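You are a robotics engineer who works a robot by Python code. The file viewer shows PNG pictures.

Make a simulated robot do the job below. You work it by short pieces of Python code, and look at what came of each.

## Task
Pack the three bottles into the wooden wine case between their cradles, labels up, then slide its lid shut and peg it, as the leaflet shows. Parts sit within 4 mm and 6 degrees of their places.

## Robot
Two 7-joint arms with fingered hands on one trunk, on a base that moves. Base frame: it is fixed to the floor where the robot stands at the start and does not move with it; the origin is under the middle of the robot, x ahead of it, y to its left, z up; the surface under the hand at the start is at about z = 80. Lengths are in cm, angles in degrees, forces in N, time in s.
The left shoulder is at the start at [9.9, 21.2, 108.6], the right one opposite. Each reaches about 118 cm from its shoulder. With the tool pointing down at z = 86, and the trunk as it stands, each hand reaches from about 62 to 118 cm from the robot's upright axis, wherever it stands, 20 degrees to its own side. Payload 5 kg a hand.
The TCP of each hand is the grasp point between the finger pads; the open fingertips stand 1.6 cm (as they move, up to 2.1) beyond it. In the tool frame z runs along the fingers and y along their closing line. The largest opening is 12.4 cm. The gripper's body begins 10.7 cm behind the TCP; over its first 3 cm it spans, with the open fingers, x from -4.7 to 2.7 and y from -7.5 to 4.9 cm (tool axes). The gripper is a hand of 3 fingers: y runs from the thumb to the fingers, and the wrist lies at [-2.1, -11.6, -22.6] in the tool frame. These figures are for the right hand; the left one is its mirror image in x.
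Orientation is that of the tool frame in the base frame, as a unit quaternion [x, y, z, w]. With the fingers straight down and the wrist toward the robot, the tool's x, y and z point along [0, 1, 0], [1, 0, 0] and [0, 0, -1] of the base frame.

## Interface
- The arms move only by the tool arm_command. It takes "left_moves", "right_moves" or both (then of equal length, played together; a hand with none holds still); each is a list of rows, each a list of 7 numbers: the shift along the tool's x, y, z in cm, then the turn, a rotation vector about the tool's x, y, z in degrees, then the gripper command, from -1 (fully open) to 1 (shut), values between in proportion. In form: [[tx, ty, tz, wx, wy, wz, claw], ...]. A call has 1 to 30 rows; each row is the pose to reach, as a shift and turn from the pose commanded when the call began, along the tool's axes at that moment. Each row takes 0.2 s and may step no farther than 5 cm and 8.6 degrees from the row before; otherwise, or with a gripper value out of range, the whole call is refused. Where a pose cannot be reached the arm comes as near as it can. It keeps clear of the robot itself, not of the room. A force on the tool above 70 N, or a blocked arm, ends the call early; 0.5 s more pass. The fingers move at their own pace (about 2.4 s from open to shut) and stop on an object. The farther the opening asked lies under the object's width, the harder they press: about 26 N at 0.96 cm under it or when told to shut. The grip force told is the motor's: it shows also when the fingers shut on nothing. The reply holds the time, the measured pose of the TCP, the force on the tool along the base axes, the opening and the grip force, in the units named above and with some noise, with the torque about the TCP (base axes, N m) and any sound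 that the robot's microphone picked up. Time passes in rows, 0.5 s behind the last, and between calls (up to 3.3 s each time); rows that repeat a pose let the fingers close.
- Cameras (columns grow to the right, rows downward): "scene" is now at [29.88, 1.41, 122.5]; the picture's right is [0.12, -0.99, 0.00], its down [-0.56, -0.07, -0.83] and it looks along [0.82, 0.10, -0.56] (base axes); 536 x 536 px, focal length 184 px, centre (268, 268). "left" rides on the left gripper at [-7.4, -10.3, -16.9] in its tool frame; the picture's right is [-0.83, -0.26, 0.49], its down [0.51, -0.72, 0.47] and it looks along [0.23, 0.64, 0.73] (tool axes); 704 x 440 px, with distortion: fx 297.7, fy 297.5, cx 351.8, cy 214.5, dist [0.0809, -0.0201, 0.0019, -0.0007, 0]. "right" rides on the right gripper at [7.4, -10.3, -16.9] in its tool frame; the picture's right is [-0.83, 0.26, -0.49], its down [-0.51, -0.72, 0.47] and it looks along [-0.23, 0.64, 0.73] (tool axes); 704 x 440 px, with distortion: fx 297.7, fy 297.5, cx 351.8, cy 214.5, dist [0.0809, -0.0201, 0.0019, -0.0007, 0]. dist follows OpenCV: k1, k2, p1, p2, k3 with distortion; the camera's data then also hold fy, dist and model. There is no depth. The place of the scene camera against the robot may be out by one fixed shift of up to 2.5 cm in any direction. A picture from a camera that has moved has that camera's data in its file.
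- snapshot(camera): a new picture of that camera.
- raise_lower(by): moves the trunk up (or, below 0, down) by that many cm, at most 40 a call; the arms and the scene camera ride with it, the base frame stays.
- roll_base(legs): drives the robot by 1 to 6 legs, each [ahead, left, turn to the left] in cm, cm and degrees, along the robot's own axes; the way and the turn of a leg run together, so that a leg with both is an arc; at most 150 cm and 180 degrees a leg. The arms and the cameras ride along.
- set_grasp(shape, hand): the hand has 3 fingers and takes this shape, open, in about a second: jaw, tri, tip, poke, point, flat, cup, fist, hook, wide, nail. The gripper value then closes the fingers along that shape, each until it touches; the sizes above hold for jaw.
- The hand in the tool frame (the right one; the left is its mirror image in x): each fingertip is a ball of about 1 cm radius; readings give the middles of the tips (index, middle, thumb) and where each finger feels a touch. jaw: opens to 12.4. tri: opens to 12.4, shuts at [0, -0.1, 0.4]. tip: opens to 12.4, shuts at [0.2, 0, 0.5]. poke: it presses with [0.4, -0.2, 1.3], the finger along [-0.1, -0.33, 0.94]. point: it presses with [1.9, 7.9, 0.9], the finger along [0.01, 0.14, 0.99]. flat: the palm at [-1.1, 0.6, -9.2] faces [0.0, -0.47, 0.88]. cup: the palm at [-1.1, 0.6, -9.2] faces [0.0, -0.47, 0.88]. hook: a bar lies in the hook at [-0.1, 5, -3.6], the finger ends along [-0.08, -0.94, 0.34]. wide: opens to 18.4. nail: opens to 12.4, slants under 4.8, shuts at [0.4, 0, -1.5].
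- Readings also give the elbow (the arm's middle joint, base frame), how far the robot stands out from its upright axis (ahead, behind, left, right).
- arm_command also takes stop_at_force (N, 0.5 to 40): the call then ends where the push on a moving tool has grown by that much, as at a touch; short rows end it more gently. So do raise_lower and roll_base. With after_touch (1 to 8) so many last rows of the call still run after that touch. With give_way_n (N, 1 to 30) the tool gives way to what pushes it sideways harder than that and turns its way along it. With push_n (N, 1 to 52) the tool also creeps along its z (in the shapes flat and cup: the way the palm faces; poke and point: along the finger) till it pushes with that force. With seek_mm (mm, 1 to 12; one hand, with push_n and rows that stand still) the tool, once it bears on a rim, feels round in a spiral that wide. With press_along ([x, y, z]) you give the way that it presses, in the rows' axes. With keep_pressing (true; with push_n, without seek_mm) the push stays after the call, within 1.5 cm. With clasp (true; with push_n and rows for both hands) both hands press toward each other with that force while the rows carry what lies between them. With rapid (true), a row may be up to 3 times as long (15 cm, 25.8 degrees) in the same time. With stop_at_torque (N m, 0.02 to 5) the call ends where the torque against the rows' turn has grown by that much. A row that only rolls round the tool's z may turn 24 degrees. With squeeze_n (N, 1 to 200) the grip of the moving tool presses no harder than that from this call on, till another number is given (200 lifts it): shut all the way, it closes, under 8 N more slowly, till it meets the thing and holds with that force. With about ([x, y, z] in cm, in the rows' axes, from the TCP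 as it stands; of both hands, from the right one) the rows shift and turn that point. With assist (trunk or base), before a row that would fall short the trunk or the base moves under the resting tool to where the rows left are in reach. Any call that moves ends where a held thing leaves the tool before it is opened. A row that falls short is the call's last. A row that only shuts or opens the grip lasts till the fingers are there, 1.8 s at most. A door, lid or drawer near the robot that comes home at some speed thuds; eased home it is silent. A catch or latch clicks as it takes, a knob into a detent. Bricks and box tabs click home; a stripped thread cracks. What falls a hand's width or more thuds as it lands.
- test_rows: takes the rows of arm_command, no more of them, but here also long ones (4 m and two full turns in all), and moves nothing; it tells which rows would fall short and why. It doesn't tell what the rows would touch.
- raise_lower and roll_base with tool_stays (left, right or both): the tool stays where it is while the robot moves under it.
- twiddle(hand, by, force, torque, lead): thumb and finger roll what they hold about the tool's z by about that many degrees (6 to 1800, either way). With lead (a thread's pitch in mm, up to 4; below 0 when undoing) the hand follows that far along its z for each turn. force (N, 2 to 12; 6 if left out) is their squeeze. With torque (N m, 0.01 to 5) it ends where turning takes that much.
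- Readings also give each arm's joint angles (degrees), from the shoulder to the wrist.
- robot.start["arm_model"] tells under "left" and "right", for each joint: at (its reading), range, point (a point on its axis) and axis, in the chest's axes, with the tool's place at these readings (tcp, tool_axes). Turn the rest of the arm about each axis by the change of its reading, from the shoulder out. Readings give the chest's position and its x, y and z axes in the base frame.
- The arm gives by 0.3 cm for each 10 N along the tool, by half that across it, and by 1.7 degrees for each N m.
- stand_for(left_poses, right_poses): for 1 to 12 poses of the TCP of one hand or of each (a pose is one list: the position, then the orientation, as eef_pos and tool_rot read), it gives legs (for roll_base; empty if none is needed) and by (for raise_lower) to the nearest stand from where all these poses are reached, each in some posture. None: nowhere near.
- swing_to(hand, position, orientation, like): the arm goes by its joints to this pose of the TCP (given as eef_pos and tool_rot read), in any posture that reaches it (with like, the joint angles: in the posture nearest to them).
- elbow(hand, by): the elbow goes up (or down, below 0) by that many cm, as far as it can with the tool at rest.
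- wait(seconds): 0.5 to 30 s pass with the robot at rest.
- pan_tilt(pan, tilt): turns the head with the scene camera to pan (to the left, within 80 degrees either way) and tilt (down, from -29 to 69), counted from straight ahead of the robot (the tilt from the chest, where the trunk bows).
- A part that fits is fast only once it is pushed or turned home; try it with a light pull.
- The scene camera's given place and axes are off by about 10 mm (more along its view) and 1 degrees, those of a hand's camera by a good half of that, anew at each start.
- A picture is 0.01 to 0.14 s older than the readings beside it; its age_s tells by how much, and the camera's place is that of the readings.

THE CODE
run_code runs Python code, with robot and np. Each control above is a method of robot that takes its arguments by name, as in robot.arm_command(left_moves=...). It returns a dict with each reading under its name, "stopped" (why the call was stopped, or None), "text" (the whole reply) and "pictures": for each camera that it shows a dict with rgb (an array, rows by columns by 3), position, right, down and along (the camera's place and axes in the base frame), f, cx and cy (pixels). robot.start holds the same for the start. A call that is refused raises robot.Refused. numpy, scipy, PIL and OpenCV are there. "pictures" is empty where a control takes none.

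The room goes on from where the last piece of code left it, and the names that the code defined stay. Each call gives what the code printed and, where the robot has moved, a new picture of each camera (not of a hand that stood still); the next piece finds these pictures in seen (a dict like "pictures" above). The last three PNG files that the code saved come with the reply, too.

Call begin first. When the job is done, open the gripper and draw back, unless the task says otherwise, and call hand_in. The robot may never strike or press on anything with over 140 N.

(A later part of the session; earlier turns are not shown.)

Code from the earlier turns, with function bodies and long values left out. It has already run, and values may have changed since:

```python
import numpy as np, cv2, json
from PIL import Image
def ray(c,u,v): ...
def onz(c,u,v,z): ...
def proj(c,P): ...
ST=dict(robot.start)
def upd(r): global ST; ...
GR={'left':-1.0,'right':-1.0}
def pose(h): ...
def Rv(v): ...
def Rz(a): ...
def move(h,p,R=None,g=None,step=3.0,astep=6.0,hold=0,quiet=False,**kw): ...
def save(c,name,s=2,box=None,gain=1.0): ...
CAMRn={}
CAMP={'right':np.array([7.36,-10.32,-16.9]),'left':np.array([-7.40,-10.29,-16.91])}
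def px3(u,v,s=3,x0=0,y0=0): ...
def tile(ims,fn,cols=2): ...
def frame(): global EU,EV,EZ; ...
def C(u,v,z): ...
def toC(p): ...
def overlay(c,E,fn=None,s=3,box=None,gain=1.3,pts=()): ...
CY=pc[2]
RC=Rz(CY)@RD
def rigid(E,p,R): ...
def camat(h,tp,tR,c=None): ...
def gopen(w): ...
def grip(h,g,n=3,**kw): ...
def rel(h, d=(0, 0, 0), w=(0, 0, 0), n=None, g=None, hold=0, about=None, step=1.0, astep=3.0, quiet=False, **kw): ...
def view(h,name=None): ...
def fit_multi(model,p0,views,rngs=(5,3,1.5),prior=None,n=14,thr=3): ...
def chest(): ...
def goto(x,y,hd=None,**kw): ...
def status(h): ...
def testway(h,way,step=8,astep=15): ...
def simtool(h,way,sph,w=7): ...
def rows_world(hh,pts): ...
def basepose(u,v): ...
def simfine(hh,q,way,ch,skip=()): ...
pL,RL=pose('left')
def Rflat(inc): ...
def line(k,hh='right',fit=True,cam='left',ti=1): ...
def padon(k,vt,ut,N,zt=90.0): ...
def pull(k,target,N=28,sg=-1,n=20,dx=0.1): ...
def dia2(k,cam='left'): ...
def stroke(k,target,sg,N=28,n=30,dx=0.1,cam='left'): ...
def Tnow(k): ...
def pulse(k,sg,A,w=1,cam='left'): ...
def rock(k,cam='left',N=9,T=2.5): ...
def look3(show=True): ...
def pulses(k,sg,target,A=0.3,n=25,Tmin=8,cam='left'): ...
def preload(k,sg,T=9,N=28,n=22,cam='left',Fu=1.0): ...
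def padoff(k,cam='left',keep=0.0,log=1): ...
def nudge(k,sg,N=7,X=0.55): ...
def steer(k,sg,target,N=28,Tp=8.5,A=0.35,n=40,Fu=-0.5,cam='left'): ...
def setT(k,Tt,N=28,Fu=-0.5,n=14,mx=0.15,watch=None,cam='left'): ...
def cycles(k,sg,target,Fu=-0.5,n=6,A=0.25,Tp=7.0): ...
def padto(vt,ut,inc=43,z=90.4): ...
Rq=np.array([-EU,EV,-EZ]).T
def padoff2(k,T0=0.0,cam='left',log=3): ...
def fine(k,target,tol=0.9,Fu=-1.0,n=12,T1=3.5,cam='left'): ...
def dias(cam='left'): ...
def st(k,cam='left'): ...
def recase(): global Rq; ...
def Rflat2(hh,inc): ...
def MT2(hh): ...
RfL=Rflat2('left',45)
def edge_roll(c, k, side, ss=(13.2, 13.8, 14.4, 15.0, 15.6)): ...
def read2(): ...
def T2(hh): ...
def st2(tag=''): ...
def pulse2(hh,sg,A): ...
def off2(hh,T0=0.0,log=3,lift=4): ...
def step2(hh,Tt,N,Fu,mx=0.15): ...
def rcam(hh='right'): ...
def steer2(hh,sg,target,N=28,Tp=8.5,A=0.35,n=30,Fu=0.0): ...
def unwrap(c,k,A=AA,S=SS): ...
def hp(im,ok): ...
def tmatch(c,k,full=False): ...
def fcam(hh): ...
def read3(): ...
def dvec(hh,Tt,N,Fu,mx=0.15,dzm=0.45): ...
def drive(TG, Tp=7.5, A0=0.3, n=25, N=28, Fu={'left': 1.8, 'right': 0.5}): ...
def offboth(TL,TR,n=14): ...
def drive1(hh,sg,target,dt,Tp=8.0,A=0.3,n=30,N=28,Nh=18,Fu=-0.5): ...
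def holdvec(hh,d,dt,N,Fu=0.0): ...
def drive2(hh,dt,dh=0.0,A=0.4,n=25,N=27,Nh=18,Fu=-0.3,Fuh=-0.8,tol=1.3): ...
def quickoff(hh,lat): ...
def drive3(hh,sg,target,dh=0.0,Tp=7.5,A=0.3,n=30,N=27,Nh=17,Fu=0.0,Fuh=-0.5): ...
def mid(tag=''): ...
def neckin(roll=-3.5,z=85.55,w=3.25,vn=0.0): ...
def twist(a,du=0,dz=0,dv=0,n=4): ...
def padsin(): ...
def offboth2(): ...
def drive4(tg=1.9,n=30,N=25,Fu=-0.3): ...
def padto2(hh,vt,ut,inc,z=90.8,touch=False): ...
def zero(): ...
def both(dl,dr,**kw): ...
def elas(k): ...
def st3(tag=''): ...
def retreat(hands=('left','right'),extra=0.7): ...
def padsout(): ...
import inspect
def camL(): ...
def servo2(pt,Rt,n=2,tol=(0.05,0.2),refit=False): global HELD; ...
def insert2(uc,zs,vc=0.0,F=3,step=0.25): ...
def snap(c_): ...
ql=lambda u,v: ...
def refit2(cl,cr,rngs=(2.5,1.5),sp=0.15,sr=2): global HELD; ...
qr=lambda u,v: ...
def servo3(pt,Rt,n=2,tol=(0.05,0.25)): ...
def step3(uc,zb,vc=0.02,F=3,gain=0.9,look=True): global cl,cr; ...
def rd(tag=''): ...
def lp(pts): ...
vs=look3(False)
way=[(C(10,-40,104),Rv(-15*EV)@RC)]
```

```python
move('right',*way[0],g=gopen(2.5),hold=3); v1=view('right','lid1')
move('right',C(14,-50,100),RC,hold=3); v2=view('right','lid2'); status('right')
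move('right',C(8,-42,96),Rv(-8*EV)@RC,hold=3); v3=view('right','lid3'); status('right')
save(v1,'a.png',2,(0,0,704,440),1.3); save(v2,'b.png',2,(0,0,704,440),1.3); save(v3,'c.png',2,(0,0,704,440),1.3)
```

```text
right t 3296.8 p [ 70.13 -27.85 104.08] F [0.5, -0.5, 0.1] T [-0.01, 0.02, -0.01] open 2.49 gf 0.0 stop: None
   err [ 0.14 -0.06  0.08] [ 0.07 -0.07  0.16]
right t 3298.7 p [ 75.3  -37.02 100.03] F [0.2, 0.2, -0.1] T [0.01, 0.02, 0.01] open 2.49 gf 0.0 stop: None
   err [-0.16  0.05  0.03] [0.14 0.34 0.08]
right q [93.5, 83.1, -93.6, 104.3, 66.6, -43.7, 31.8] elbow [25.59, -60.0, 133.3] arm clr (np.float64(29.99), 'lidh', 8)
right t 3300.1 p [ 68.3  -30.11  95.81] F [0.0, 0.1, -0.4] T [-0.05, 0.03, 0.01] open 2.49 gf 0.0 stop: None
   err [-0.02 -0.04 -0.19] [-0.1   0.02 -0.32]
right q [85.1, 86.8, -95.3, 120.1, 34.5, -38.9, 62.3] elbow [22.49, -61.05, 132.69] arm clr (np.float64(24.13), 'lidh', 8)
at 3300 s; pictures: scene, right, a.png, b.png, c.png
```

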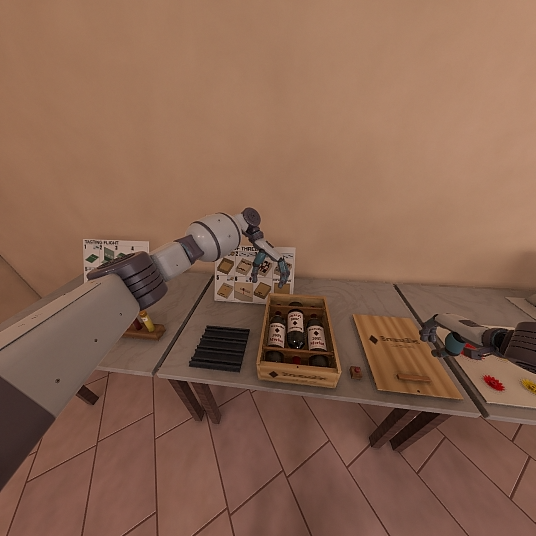

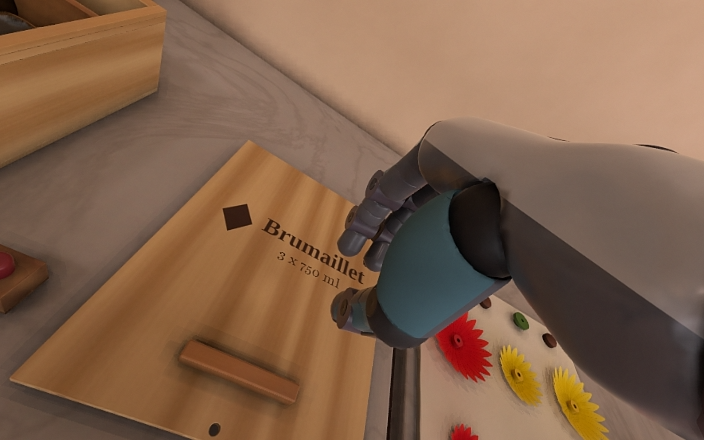

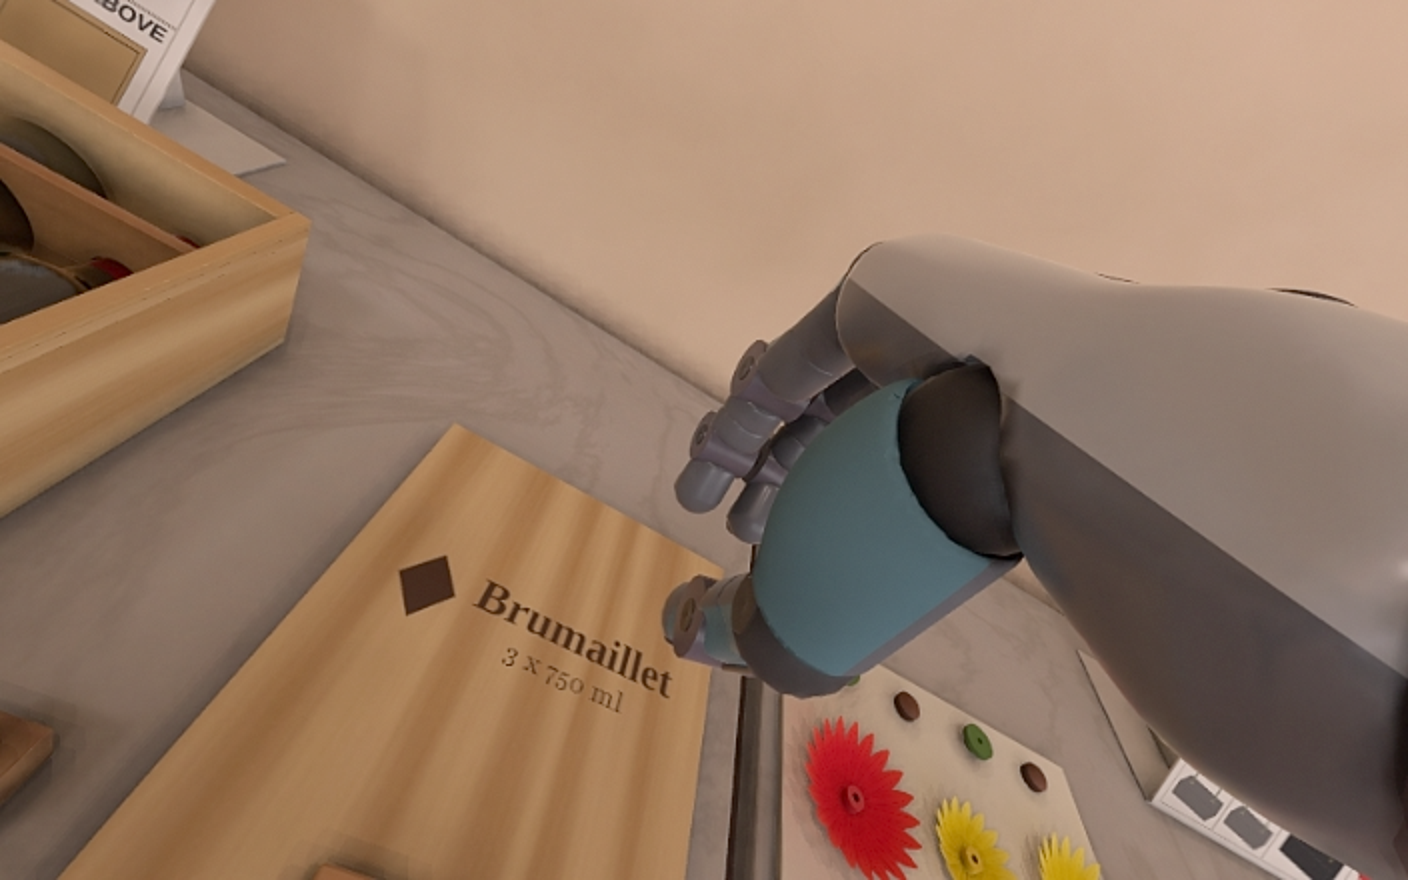

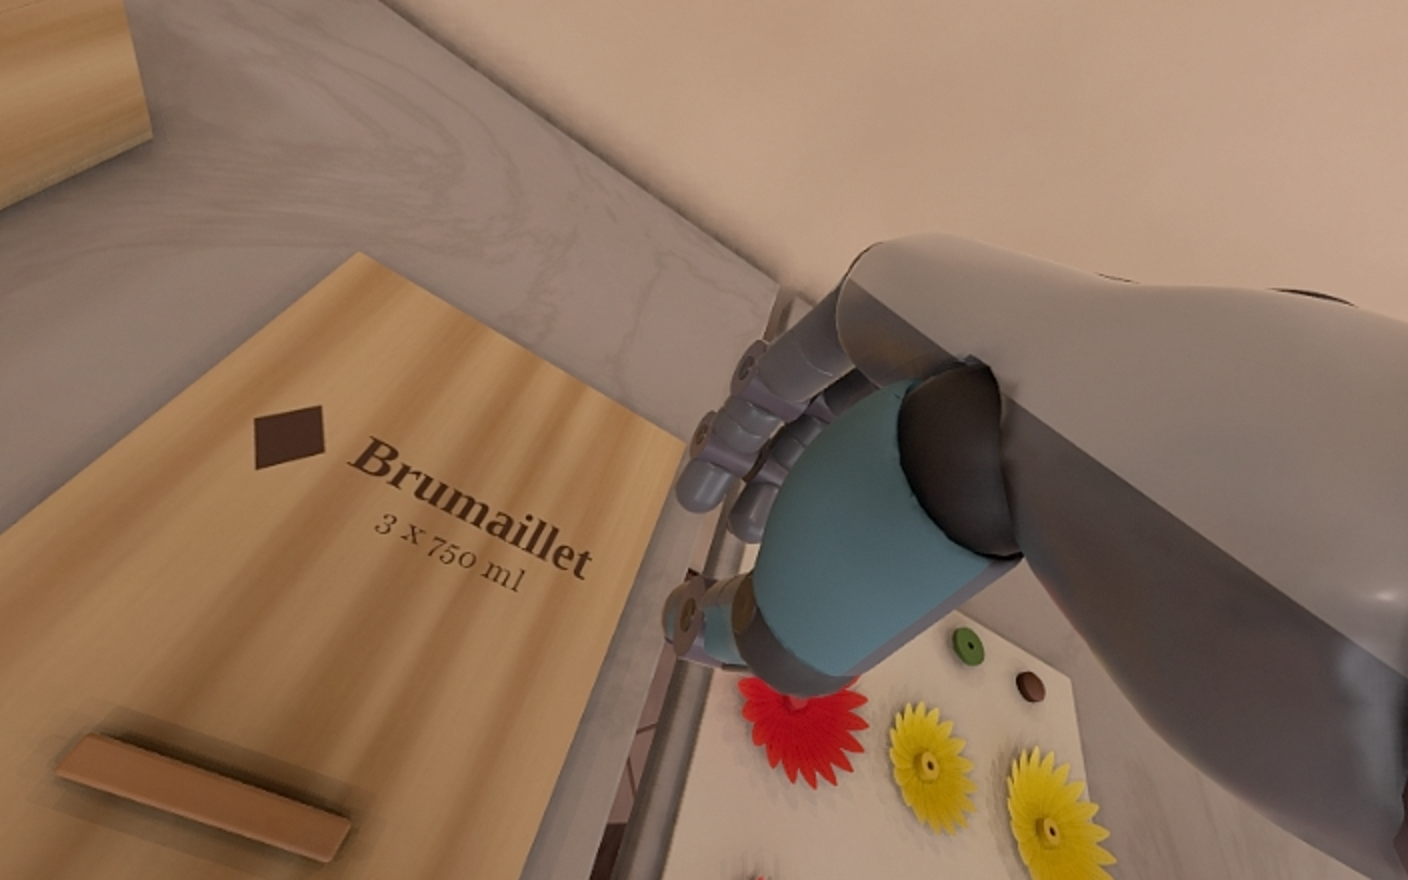

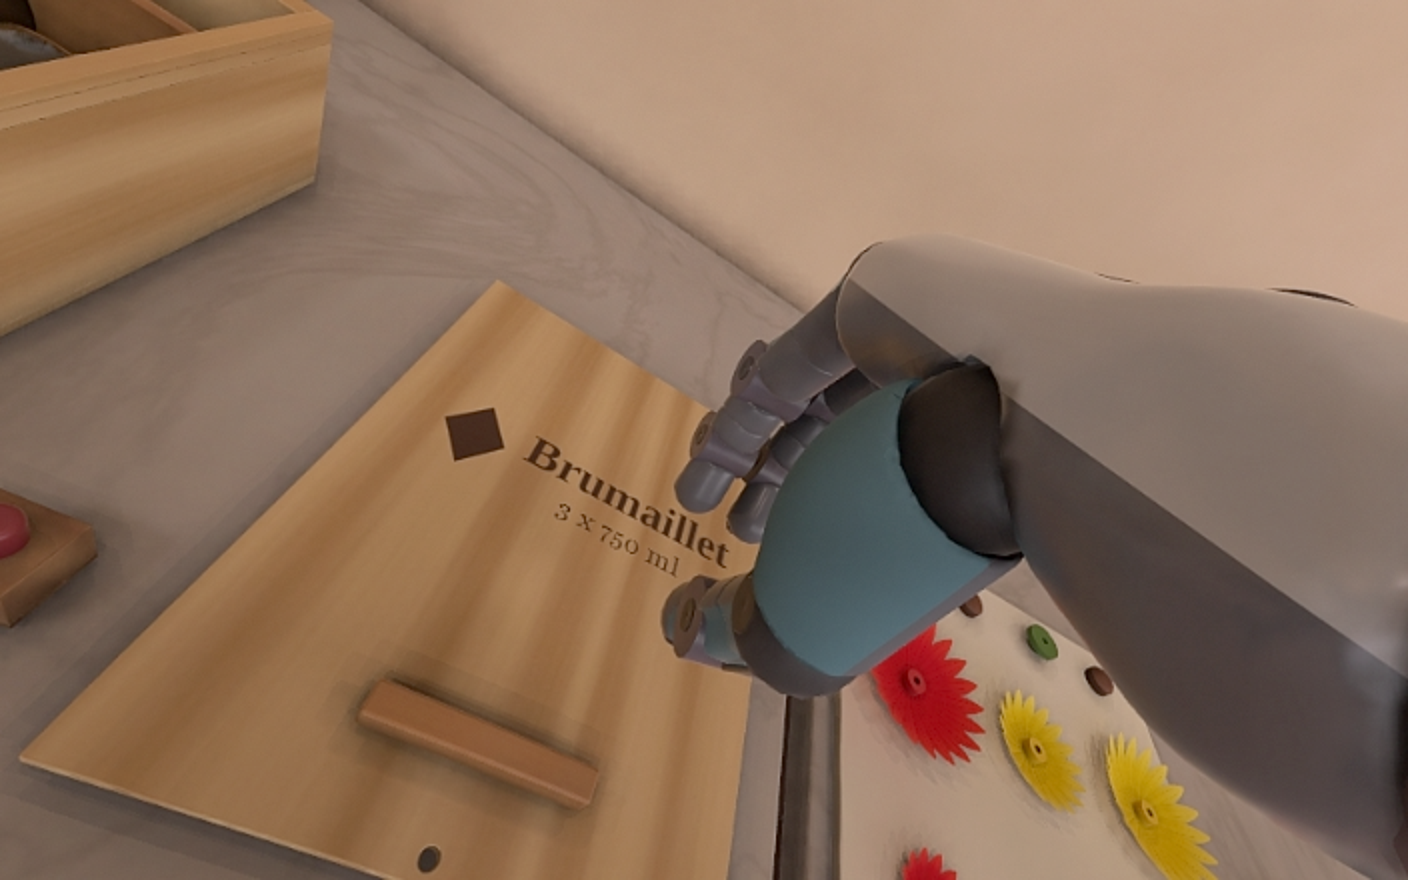

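```python
move('right',C(14,-34,104),RC,quiet=True)
move('left',C(20,20,106),RC,g=gopen(2.5),quiet=True)
r=upd(robot.pan_tilt(pan=-80,tilt=50)); cs=snap('scene'); Image.fromarray(cv2.resize(cs['rgb'],None,fx=1.6,fy=1.6,interpolation=cv2.INTER_CUBIC)).save('a.png')
r=upd(robot.pan_tilt(pan=0,tilt=36))
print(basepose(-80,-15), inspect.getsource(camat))
```

```text
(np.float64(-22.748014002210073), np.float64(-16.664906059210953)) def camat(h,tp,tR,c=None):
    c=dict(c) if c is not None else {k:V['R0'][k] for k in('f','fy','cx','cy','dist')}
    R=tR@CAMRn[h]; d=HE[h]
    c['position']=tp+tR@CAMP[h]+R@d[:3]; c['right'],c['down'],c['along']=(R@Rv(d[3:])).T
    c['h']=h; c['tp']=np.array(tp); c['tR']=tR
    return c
at 3309 s; pictures: scene, right, left, a.png
```

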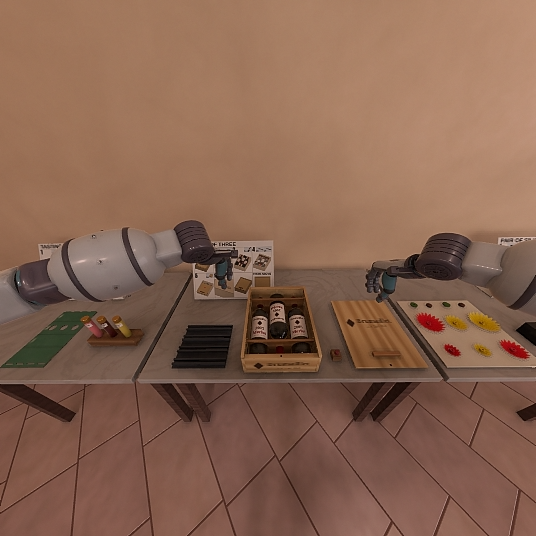

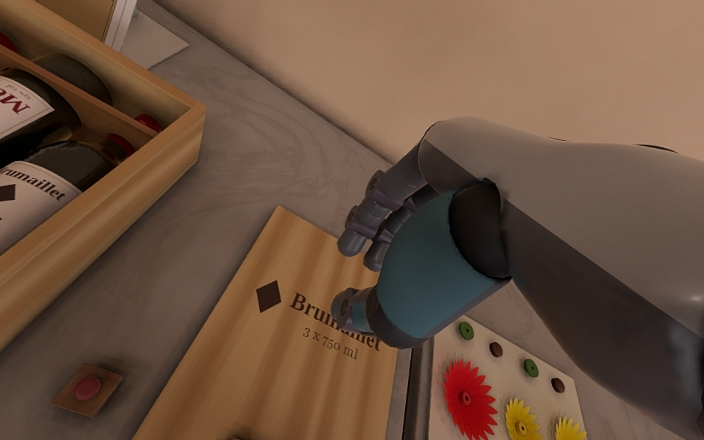

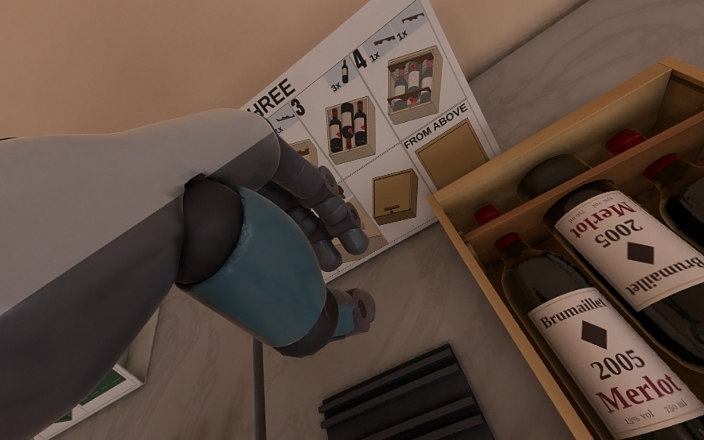

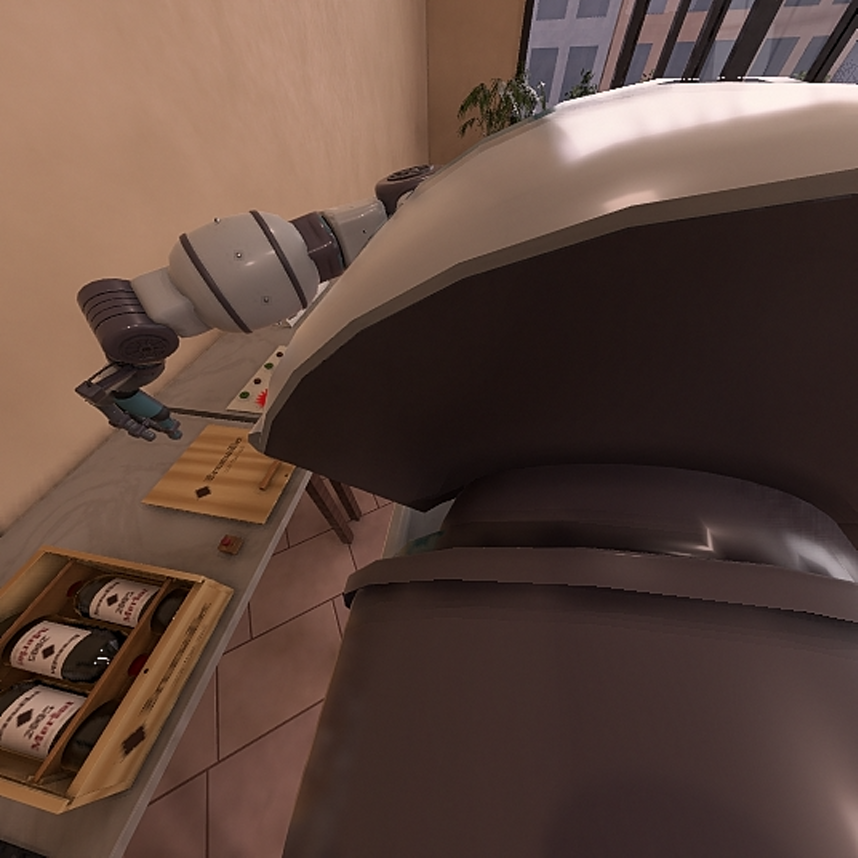

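```python
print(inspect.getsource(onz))
for uv in [(622,93),(419,20),(644,22)]: print(toC(onz(vs[1],uv,0)))
goto(*basepose(-80,-15),8.7)
print(toC(pose('left')[0]),toC(pose('right')[0]))
# low camera pose: camera looks along +u, slightly down
def toolfor(hh,campos,look,roll=0):
    z=look/np.linalg.norm(look); x=np.cross(z,EZ); x/=np.linalg.norm(x); y=np.cross(z,x); Rc=Rv(roll*z)@np.array([x,y,z]).T
    tR=Rc@CAMRn[hh].T; return campos-tR@CAMP[hh],tR
for roll in (-40,-20,0,20):
    p_,R_=toolfor('right',C(-36,-28,85),C(6,-40,81)-C(-36,-28,85)+12*EZ*0,roll); print(roll,toC(p_),np.round(Rz(CY).T@R_,2).T.tolist())
    simfine('right',np.array(ST['right_joint angles']),[(p_,R_)],chest())
```

```text
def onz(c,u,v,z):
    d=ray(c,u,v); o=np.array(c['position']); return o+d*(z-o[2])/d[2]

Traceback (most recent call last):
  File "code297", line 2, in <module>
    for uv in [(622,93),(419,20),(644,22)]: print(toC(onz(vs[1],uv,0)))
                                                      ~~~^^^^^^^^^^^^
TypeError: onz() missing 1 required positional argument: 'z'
at 3309 s; pictures: none, as the robot has not moved
```

```python
feet=[toC(onz(vs[1],*uv,0)) for uv in [(622,93),(419,20),(644,22)]]; print(feet)
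assert min(np.hypot(f_[0]+80,f_[1]+15) for f_ in feet)>70
goto(*basepose(-80,-15),8.7)
print(toC(pose('left')[0]),toC(pose('right')[0]))
def toolfor(hh,campos,look,roll=0):
    z=look/np.linalg.norm(look); x=np.cross(z,EZ); x/=np.linalg.norm(x); y=np.cross(z,x); Rc=Rv(roll*z)@np.array([x,y,z]).T
    tR=Rc@CAMRn[hh].T; return campos-tR@CAMP[hh],tR
for roll in (-40,-20,0,20):
    p_,R_=toolfor('right',C(-36,-48,85),C(6,-24,81)-C(-36,-48,85),roll); print(roll,toC(p_),np.round(Rz(CY).T@R_,2).T.tolist())
    simfine('right',np.array(ST['right_joint angles']),[(p_,R_)],chest())
```

```text
[array([-157.44,  -79.51,    0.  ]), array([-105.63, -223.45,    0.  ]), array([-221.92, -130.76,    0.  ])]
base [-23.08, -16.61, 8.7] None
[ -9.13   2.01 105.95] [-15.11 -52.03 104.09]
-40 [-16.77 -40.59  80.36] [[-0.69, 0.71, -0.12], [0.48, 0.57, 0.67], [0.55, 0.4, -0.74]]
     [ 13.  47. -23.  96. -44.  22.  76.] maxstep 16 minq6 4 margin 26 (np.float64(22.52), 'table')
-20 [-17.42 -39.59  79.48] [[-0.66, 0.72, 0.21], [0.61, 0.35, 0.71], [0.44, 0.6, -0.67]]
     [ 14.  46. -25.  90. -28.  27.  78.] maxstep 17 minq6 1 margin 26 (np.float64(21.57), 'table')
0 [-18.16 -38.37  79.06] [[-0.58, 0.63, 0.53], [0.74, 0.12, 0.67], [0.36, 0.77, -0.53]]
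     [ 15.  44. -28.  86. -14.  32.  83.] maxstep 17 minq6 0 margin 27 (np.float64(21.55), 'table')
20 [-18.89 -37.08  79.14] [[-0.45, 0.44, 0.78], [0.84, -0.09, 0.53], [0.3, 0.89, -0.33]]
     [ 16.  43. -31.  83.  -1.  35.  89.] maxstep 16 minq6 2 margin 27 (np.float64(22.41), 'table')
at 3312 s; pictures: scene, right, left
```

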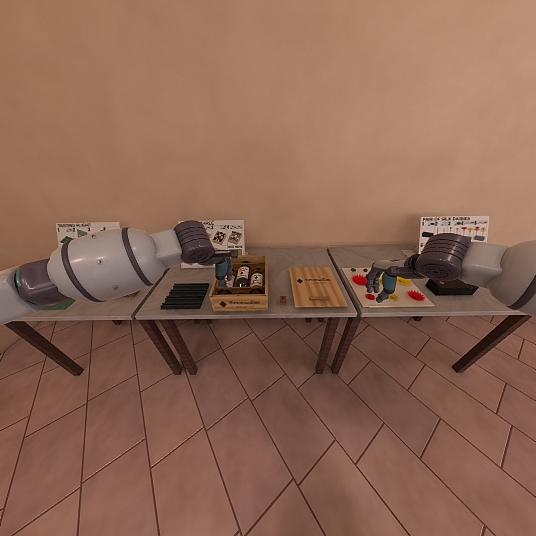

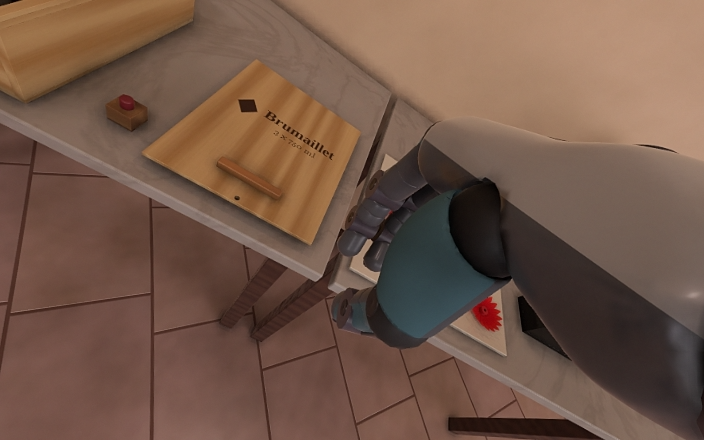

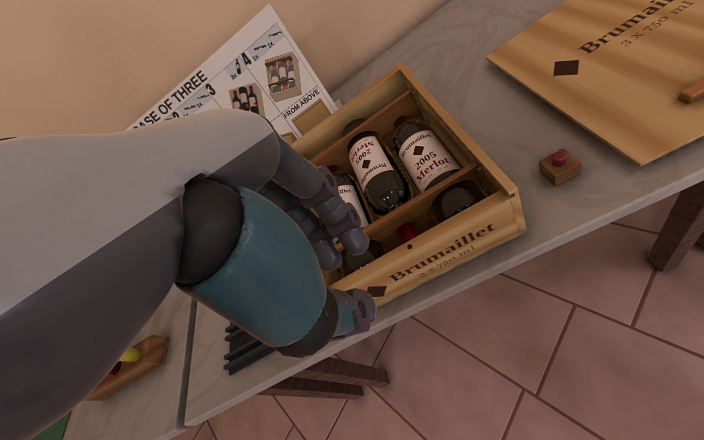

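```python
v4=view('right','lid4')
move('left',C(-14,14,122),RC,quiet=True)
move('right',C(-20,-46,108),RC,quiet=True)
r=upd(robot.raise_lower(by=-22)); print(r['stopped'],ST['chest position'],toC(pose('left')[0]),toC(pose('right')[0])); status('left'); status('right')
Rlow=Rv(-25*EV)@RC
way=[(C(-18,-36,84),Rlow),(C(-16,-36,74),Rlow)]
simfine('right',np.array(ST['right_joint angles']),way,chest()); testway('right',way); simtool('right',way,[],w=2.5)
print(toC(camat('right',*way[1])['position']))
```

```text
None [-15.61, -15.33, 113.41] [-14.12  14.05 100.14] [-19.96 -45.95  85.98]
left q [89.6, 60.0, -33.2, 126.9, 60.4, -97.6, 48.3] elbow [-0.92, 49.54, 100.15] arm clr (np.float64(29.79), 'caseL', 8)
right q [72.6, 75.7, -39.2, 135.5, 52.2, -76.0, 55.6] elbow [7.16, -79.78, 102.91] arm clr (np.float64(29.94), 'table', 8)
     [ 64.  64. -47. 144.   8. -76.  70.] maxstep 10 minq6 75 margin 0 (np.float64(29.61), 'table')
     [ 57.  60. -51. 135.  -4. -68.  74.] maxstep 10 minq6 68 margin 0 (np.float64(24.02), 'table')
4 rows: every row is in reach
right fingertips at the last pose, as now bent (base frame): [[45.8, -26.4, 74.5], [46.1, -28.7, 74.5], [41.9, -28.2, 72.6]]
tool path clearance (np.float64(8.33), 'table', 11, np.float64(1.0))
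[-32.9  -28.73  84.89]
at 3318 s; pictures: scene, right, left
```

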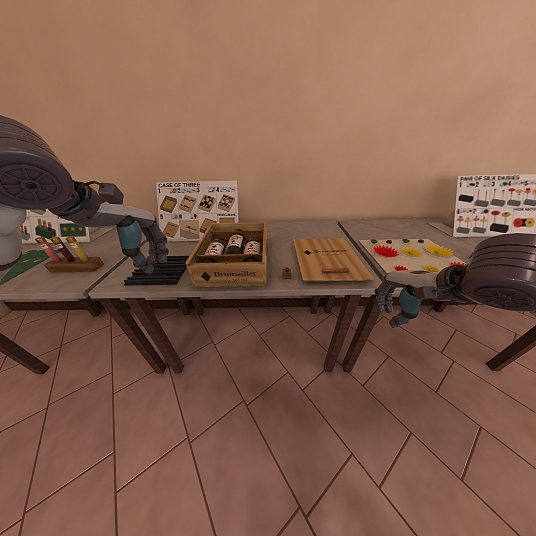

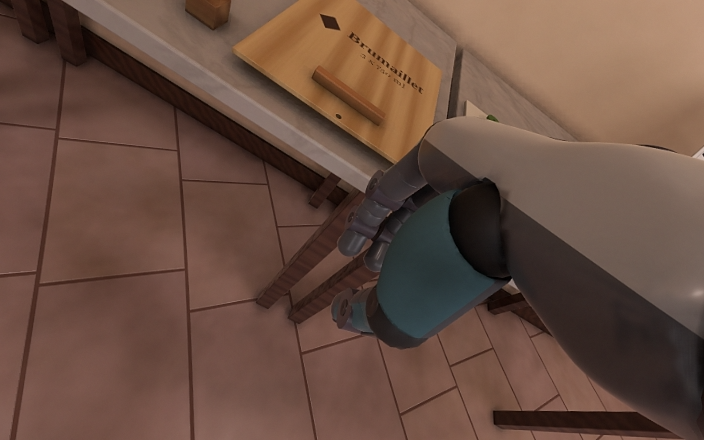

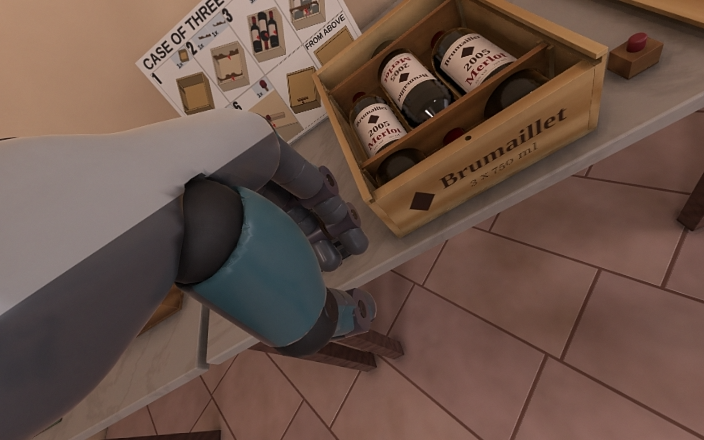

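```python
v5=view('right','lid5')
Rlow=Rv(-28*EV)@RC
move('right',C(-15,-40,84),Rlow,hold=3); v6=view('right','lid6')
move('right',C(-14,-40,72.5),Rlow,hold=3); v7=view('right','lid7'); status('right'); print(toC(v7['position']))
save(v6,'a.png',4,(60,0,500,280),1.4); save(v7,'b.png',4,(60,0,500,280),1.6)
```

```text
right t 3319.8 p [ 45.3  -31.58  84.01] F [0.0, -0.4, -0.3] T [0.01, 0.02, 0.01] open 2.49 gf 0.2 stop: None
   err [ 0.02 -0.01  0.01] [-0.27 -0.01  0.11]
right t 3321.6 p [ 46.24 -31.33  72.41] F [0.3, 0.5, -0.2] T [0.02, 0.01, 0.0] open 2.49 gf 0.0 stop: None
   err [-0.03  0.09 -0.09] [ 0.07 -0.05 -0.23]
right q [51.8, 63.1, -46.8, 131.1, -8.4, -59.6, 76.3] elbow [4.91, -75.66, 90.09] arm clr (np.float64(22.2), 'table', 8)
[-31.41 -32.64  82.42]
at 3322 s; pictures: scene, right, a.png, b.png
```

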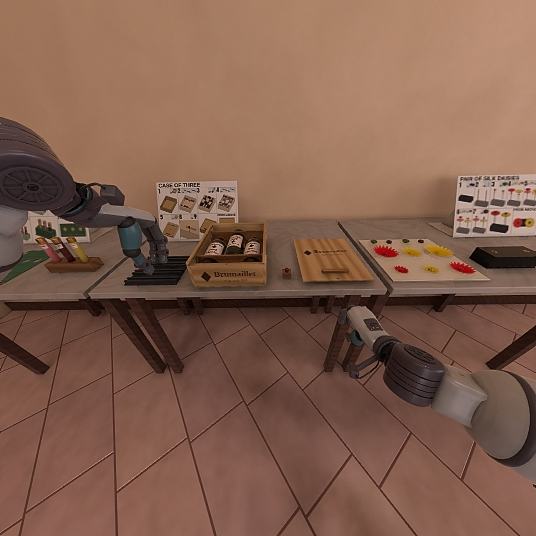

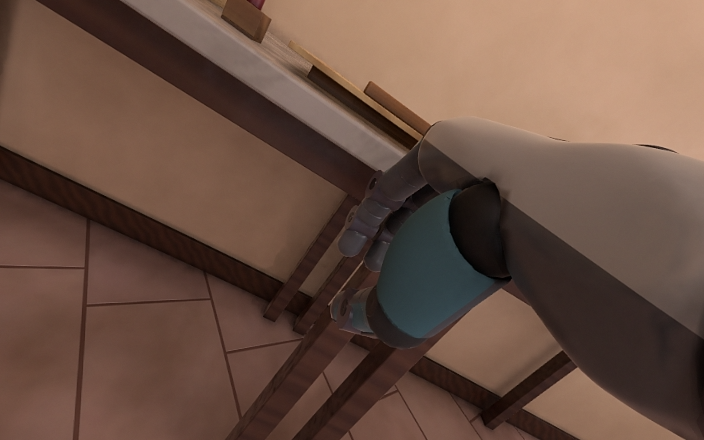

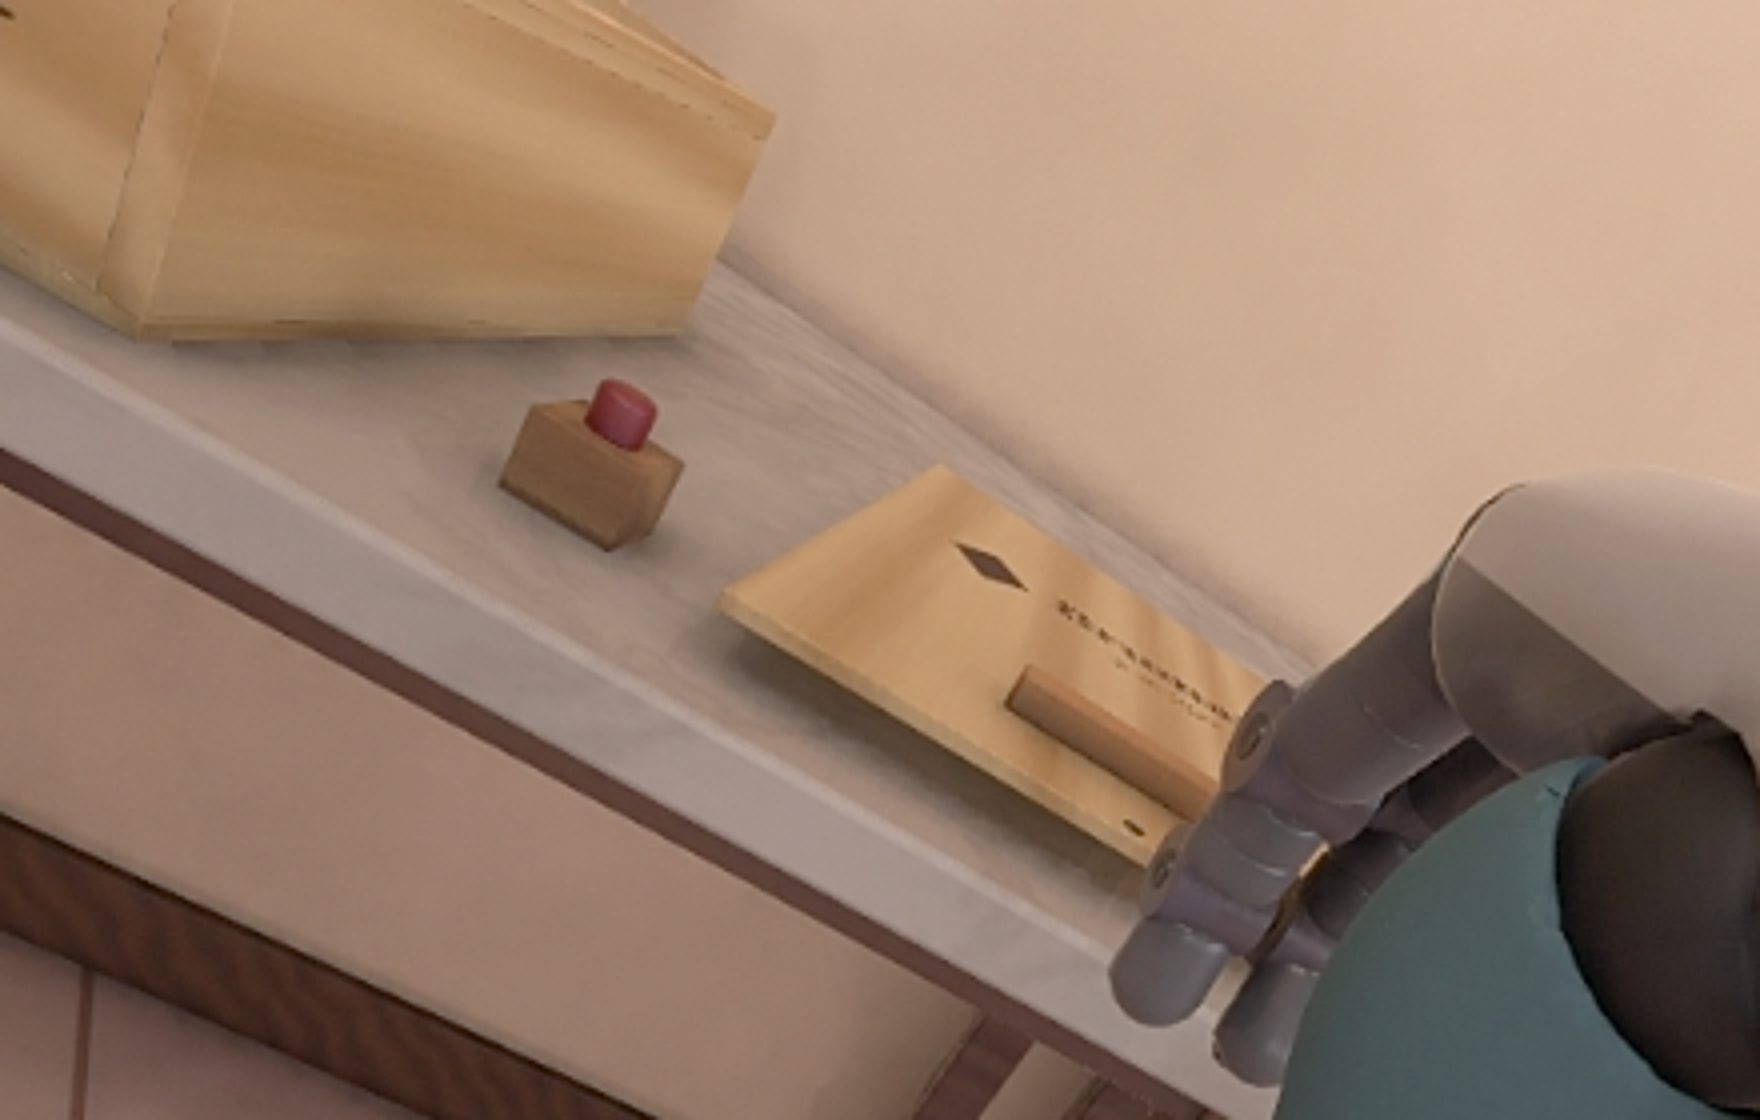

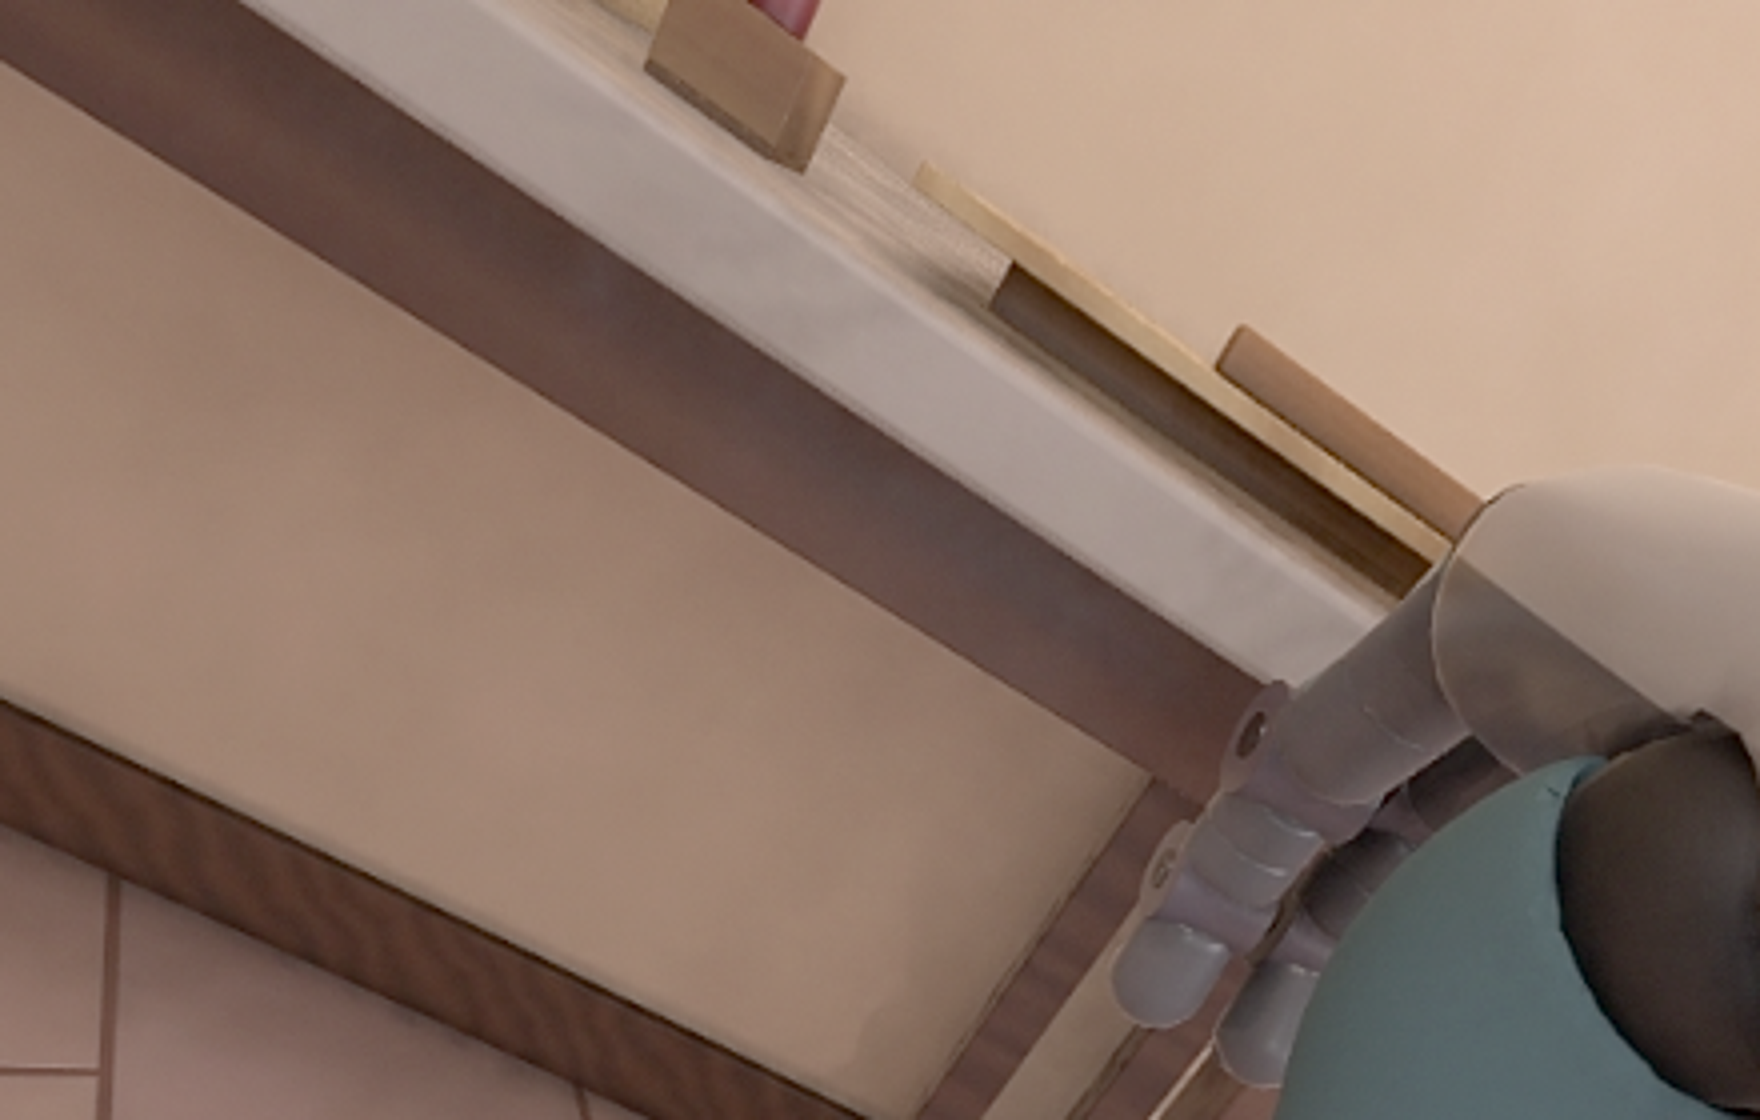

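```python
move('right',C(-16,-40,92),Rv(-15*EV)@RC,quiet=True)
def tri3(obs):
    A=np.zeros((3,3)); b=np.zeros(3)
    for c_,uv in obs:
        d_=ray(c_,*uv); d_=d_/np.linalg.norm(d_); M=np.eye(3)-np.outer(d_,d_); A+=M; b+=M@c_['position']
    P=np.linalg.solve(A,b); return P,[np.round(np.linalg.norm(proj(c_,P)-np.array(uv)),1) for c_,uv in obs]
q2=lambda u,v:px3(u,v,2); q4=lambda u,v:px3(u,v,4,60,0)
for nm,ob in dict(FL=[(v3,q2(20,757)),(v6,q4(721,593)),(v7,q4(925,161)),(v4,(143,152))],BL=[(v3,q2(499,280)),(v2,q2(360,251)),(v6,q4(940,464)),(v1,q2(458,423))],
                  hBLtop=[(v3,q2(385,678)),(v2,q2(90,733)),(v6,q4(1035,663))],hFLbot=[(v3,q2(358,720)),(v6,q4(1005,706)),(v7,q4(1216,368))],hole=[(v3,q2(429,858)),(v6,q4(1134,828)),(v4,(237,198))]).items():
    P,e=tri3(ob); print(nm,toC(P),e)
```

```text
FL [ -0.58 -26.81  82.08] [np.float64(1.9), np.float64(1.0), np.float64(1.3), np.float64(1.9)]
BL [ 32.05 -27.02  82.01] [np.float64(0.6), np.float64(1.1), np.float64(0.4), np.float64(1.2)]
hBLtop [  4.45 -34.74  83.56] [np.float64(0.2), np.float64(0.9), np.float64(0.4)]
hFLbot [  3.2  -34.66  82.25] [np.float64(0.8), np.float64(0.2), np.float64(0.5)]
hole [  0.09 -39.59  82.11] [np.float64(1.2), np.float64(0.2), np.float64(0.7)]
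at 3323 s; pictures: scene, right
```

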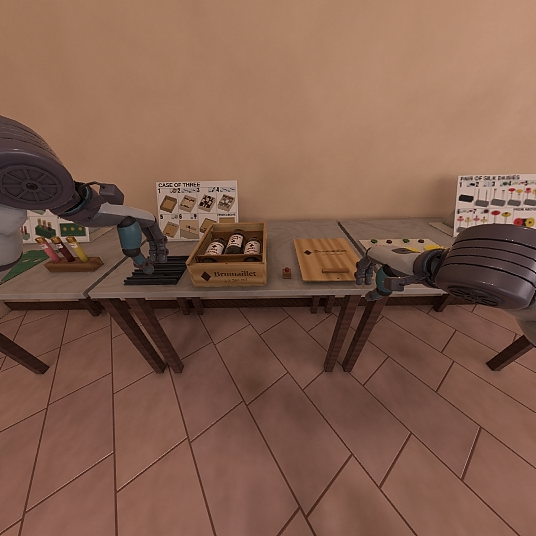

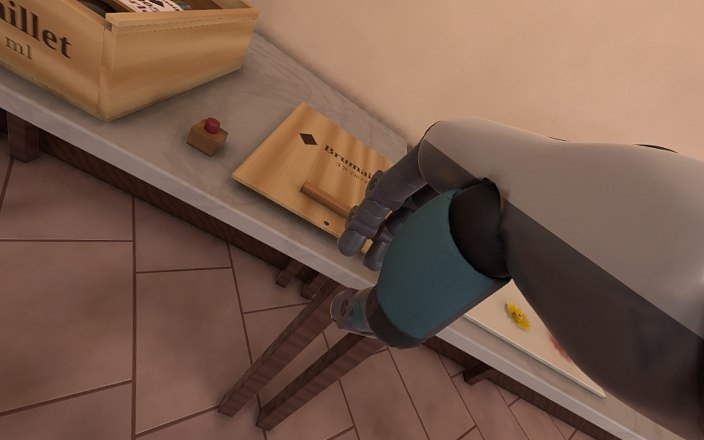

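```python
v8=view('right','lid8')
# lid local frame: origin at hole, top surface; x along length (away), y left
def lid_wire(s,front=True):
    hw,x0,x1,th,h0,h1,hl,hz=s; E=[]
    E+=[((x0,hw,0),(x1,hw,0)),((x0,-hw,0),(x1,-hw,0)),((x1,hw,0),(x1,-hw,0)),((x0,hw,0),(x0,-hw,0))]
    E+=[((h1,hl,hz),(h1,-hl,hz)),((h0,hl,hz),(h1,hl,hz)),((h0,-hl,hz),(h1,-hl,hz))]
    if front: E+=[((x0,hw,-th),(x0,-hw,-th)),((h0,hl,0),(h0,-hl,0)),((h0,hl,0),(h0,hl,hz))]
    return [(np.array(a,float),np.array(b,float)) for a,b in E]
def lidmod(q,c): 
    P=C(q[0],q[1],q[2]); R=Rz(CY+q[3]); front=(R.T@(c['position']-P))[0]<-3
    return rigid(lid_wire(q[4:],front),P,R)
views=[v1,v2,v3,v4,v5,v6,v7,v8]
ql0=np.array([0.09,-39.59,82.1,-0.35,12.72,-0.7,32.0,0.55,3.15,4.45,4.9,1.4])
QL=fit_multi(lidmod,ql0,views,rngs=(3,2,1.5),prior=[.03,.1,.1,.3,.2,.2,.3,.1,.2,.2,.2,.2],n=14,thr=2)
tile([overlay(v3,lidmod(QL,v3),None,3,(0,230,420,440),1.4),overlay(v6,lidmod(QL,v6),None,5,(170,90,422,216),1.4),overlay(v7,lidmod(QL,v7),None,6,(240,20,450,125),1.4)],'a.png',1)
_=overlay(v4,lidmod(QL,v4),'b.png',5,(90,50,380,260),1.4)
```

```text
fit [  0.09 -39.52  81.98  -0.45  12.85  -0.86  31.86   0.4    3.37   4.41   5.     1.4 ] 684 0.26
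at 3323 s; pictures: a.png, b.png
```

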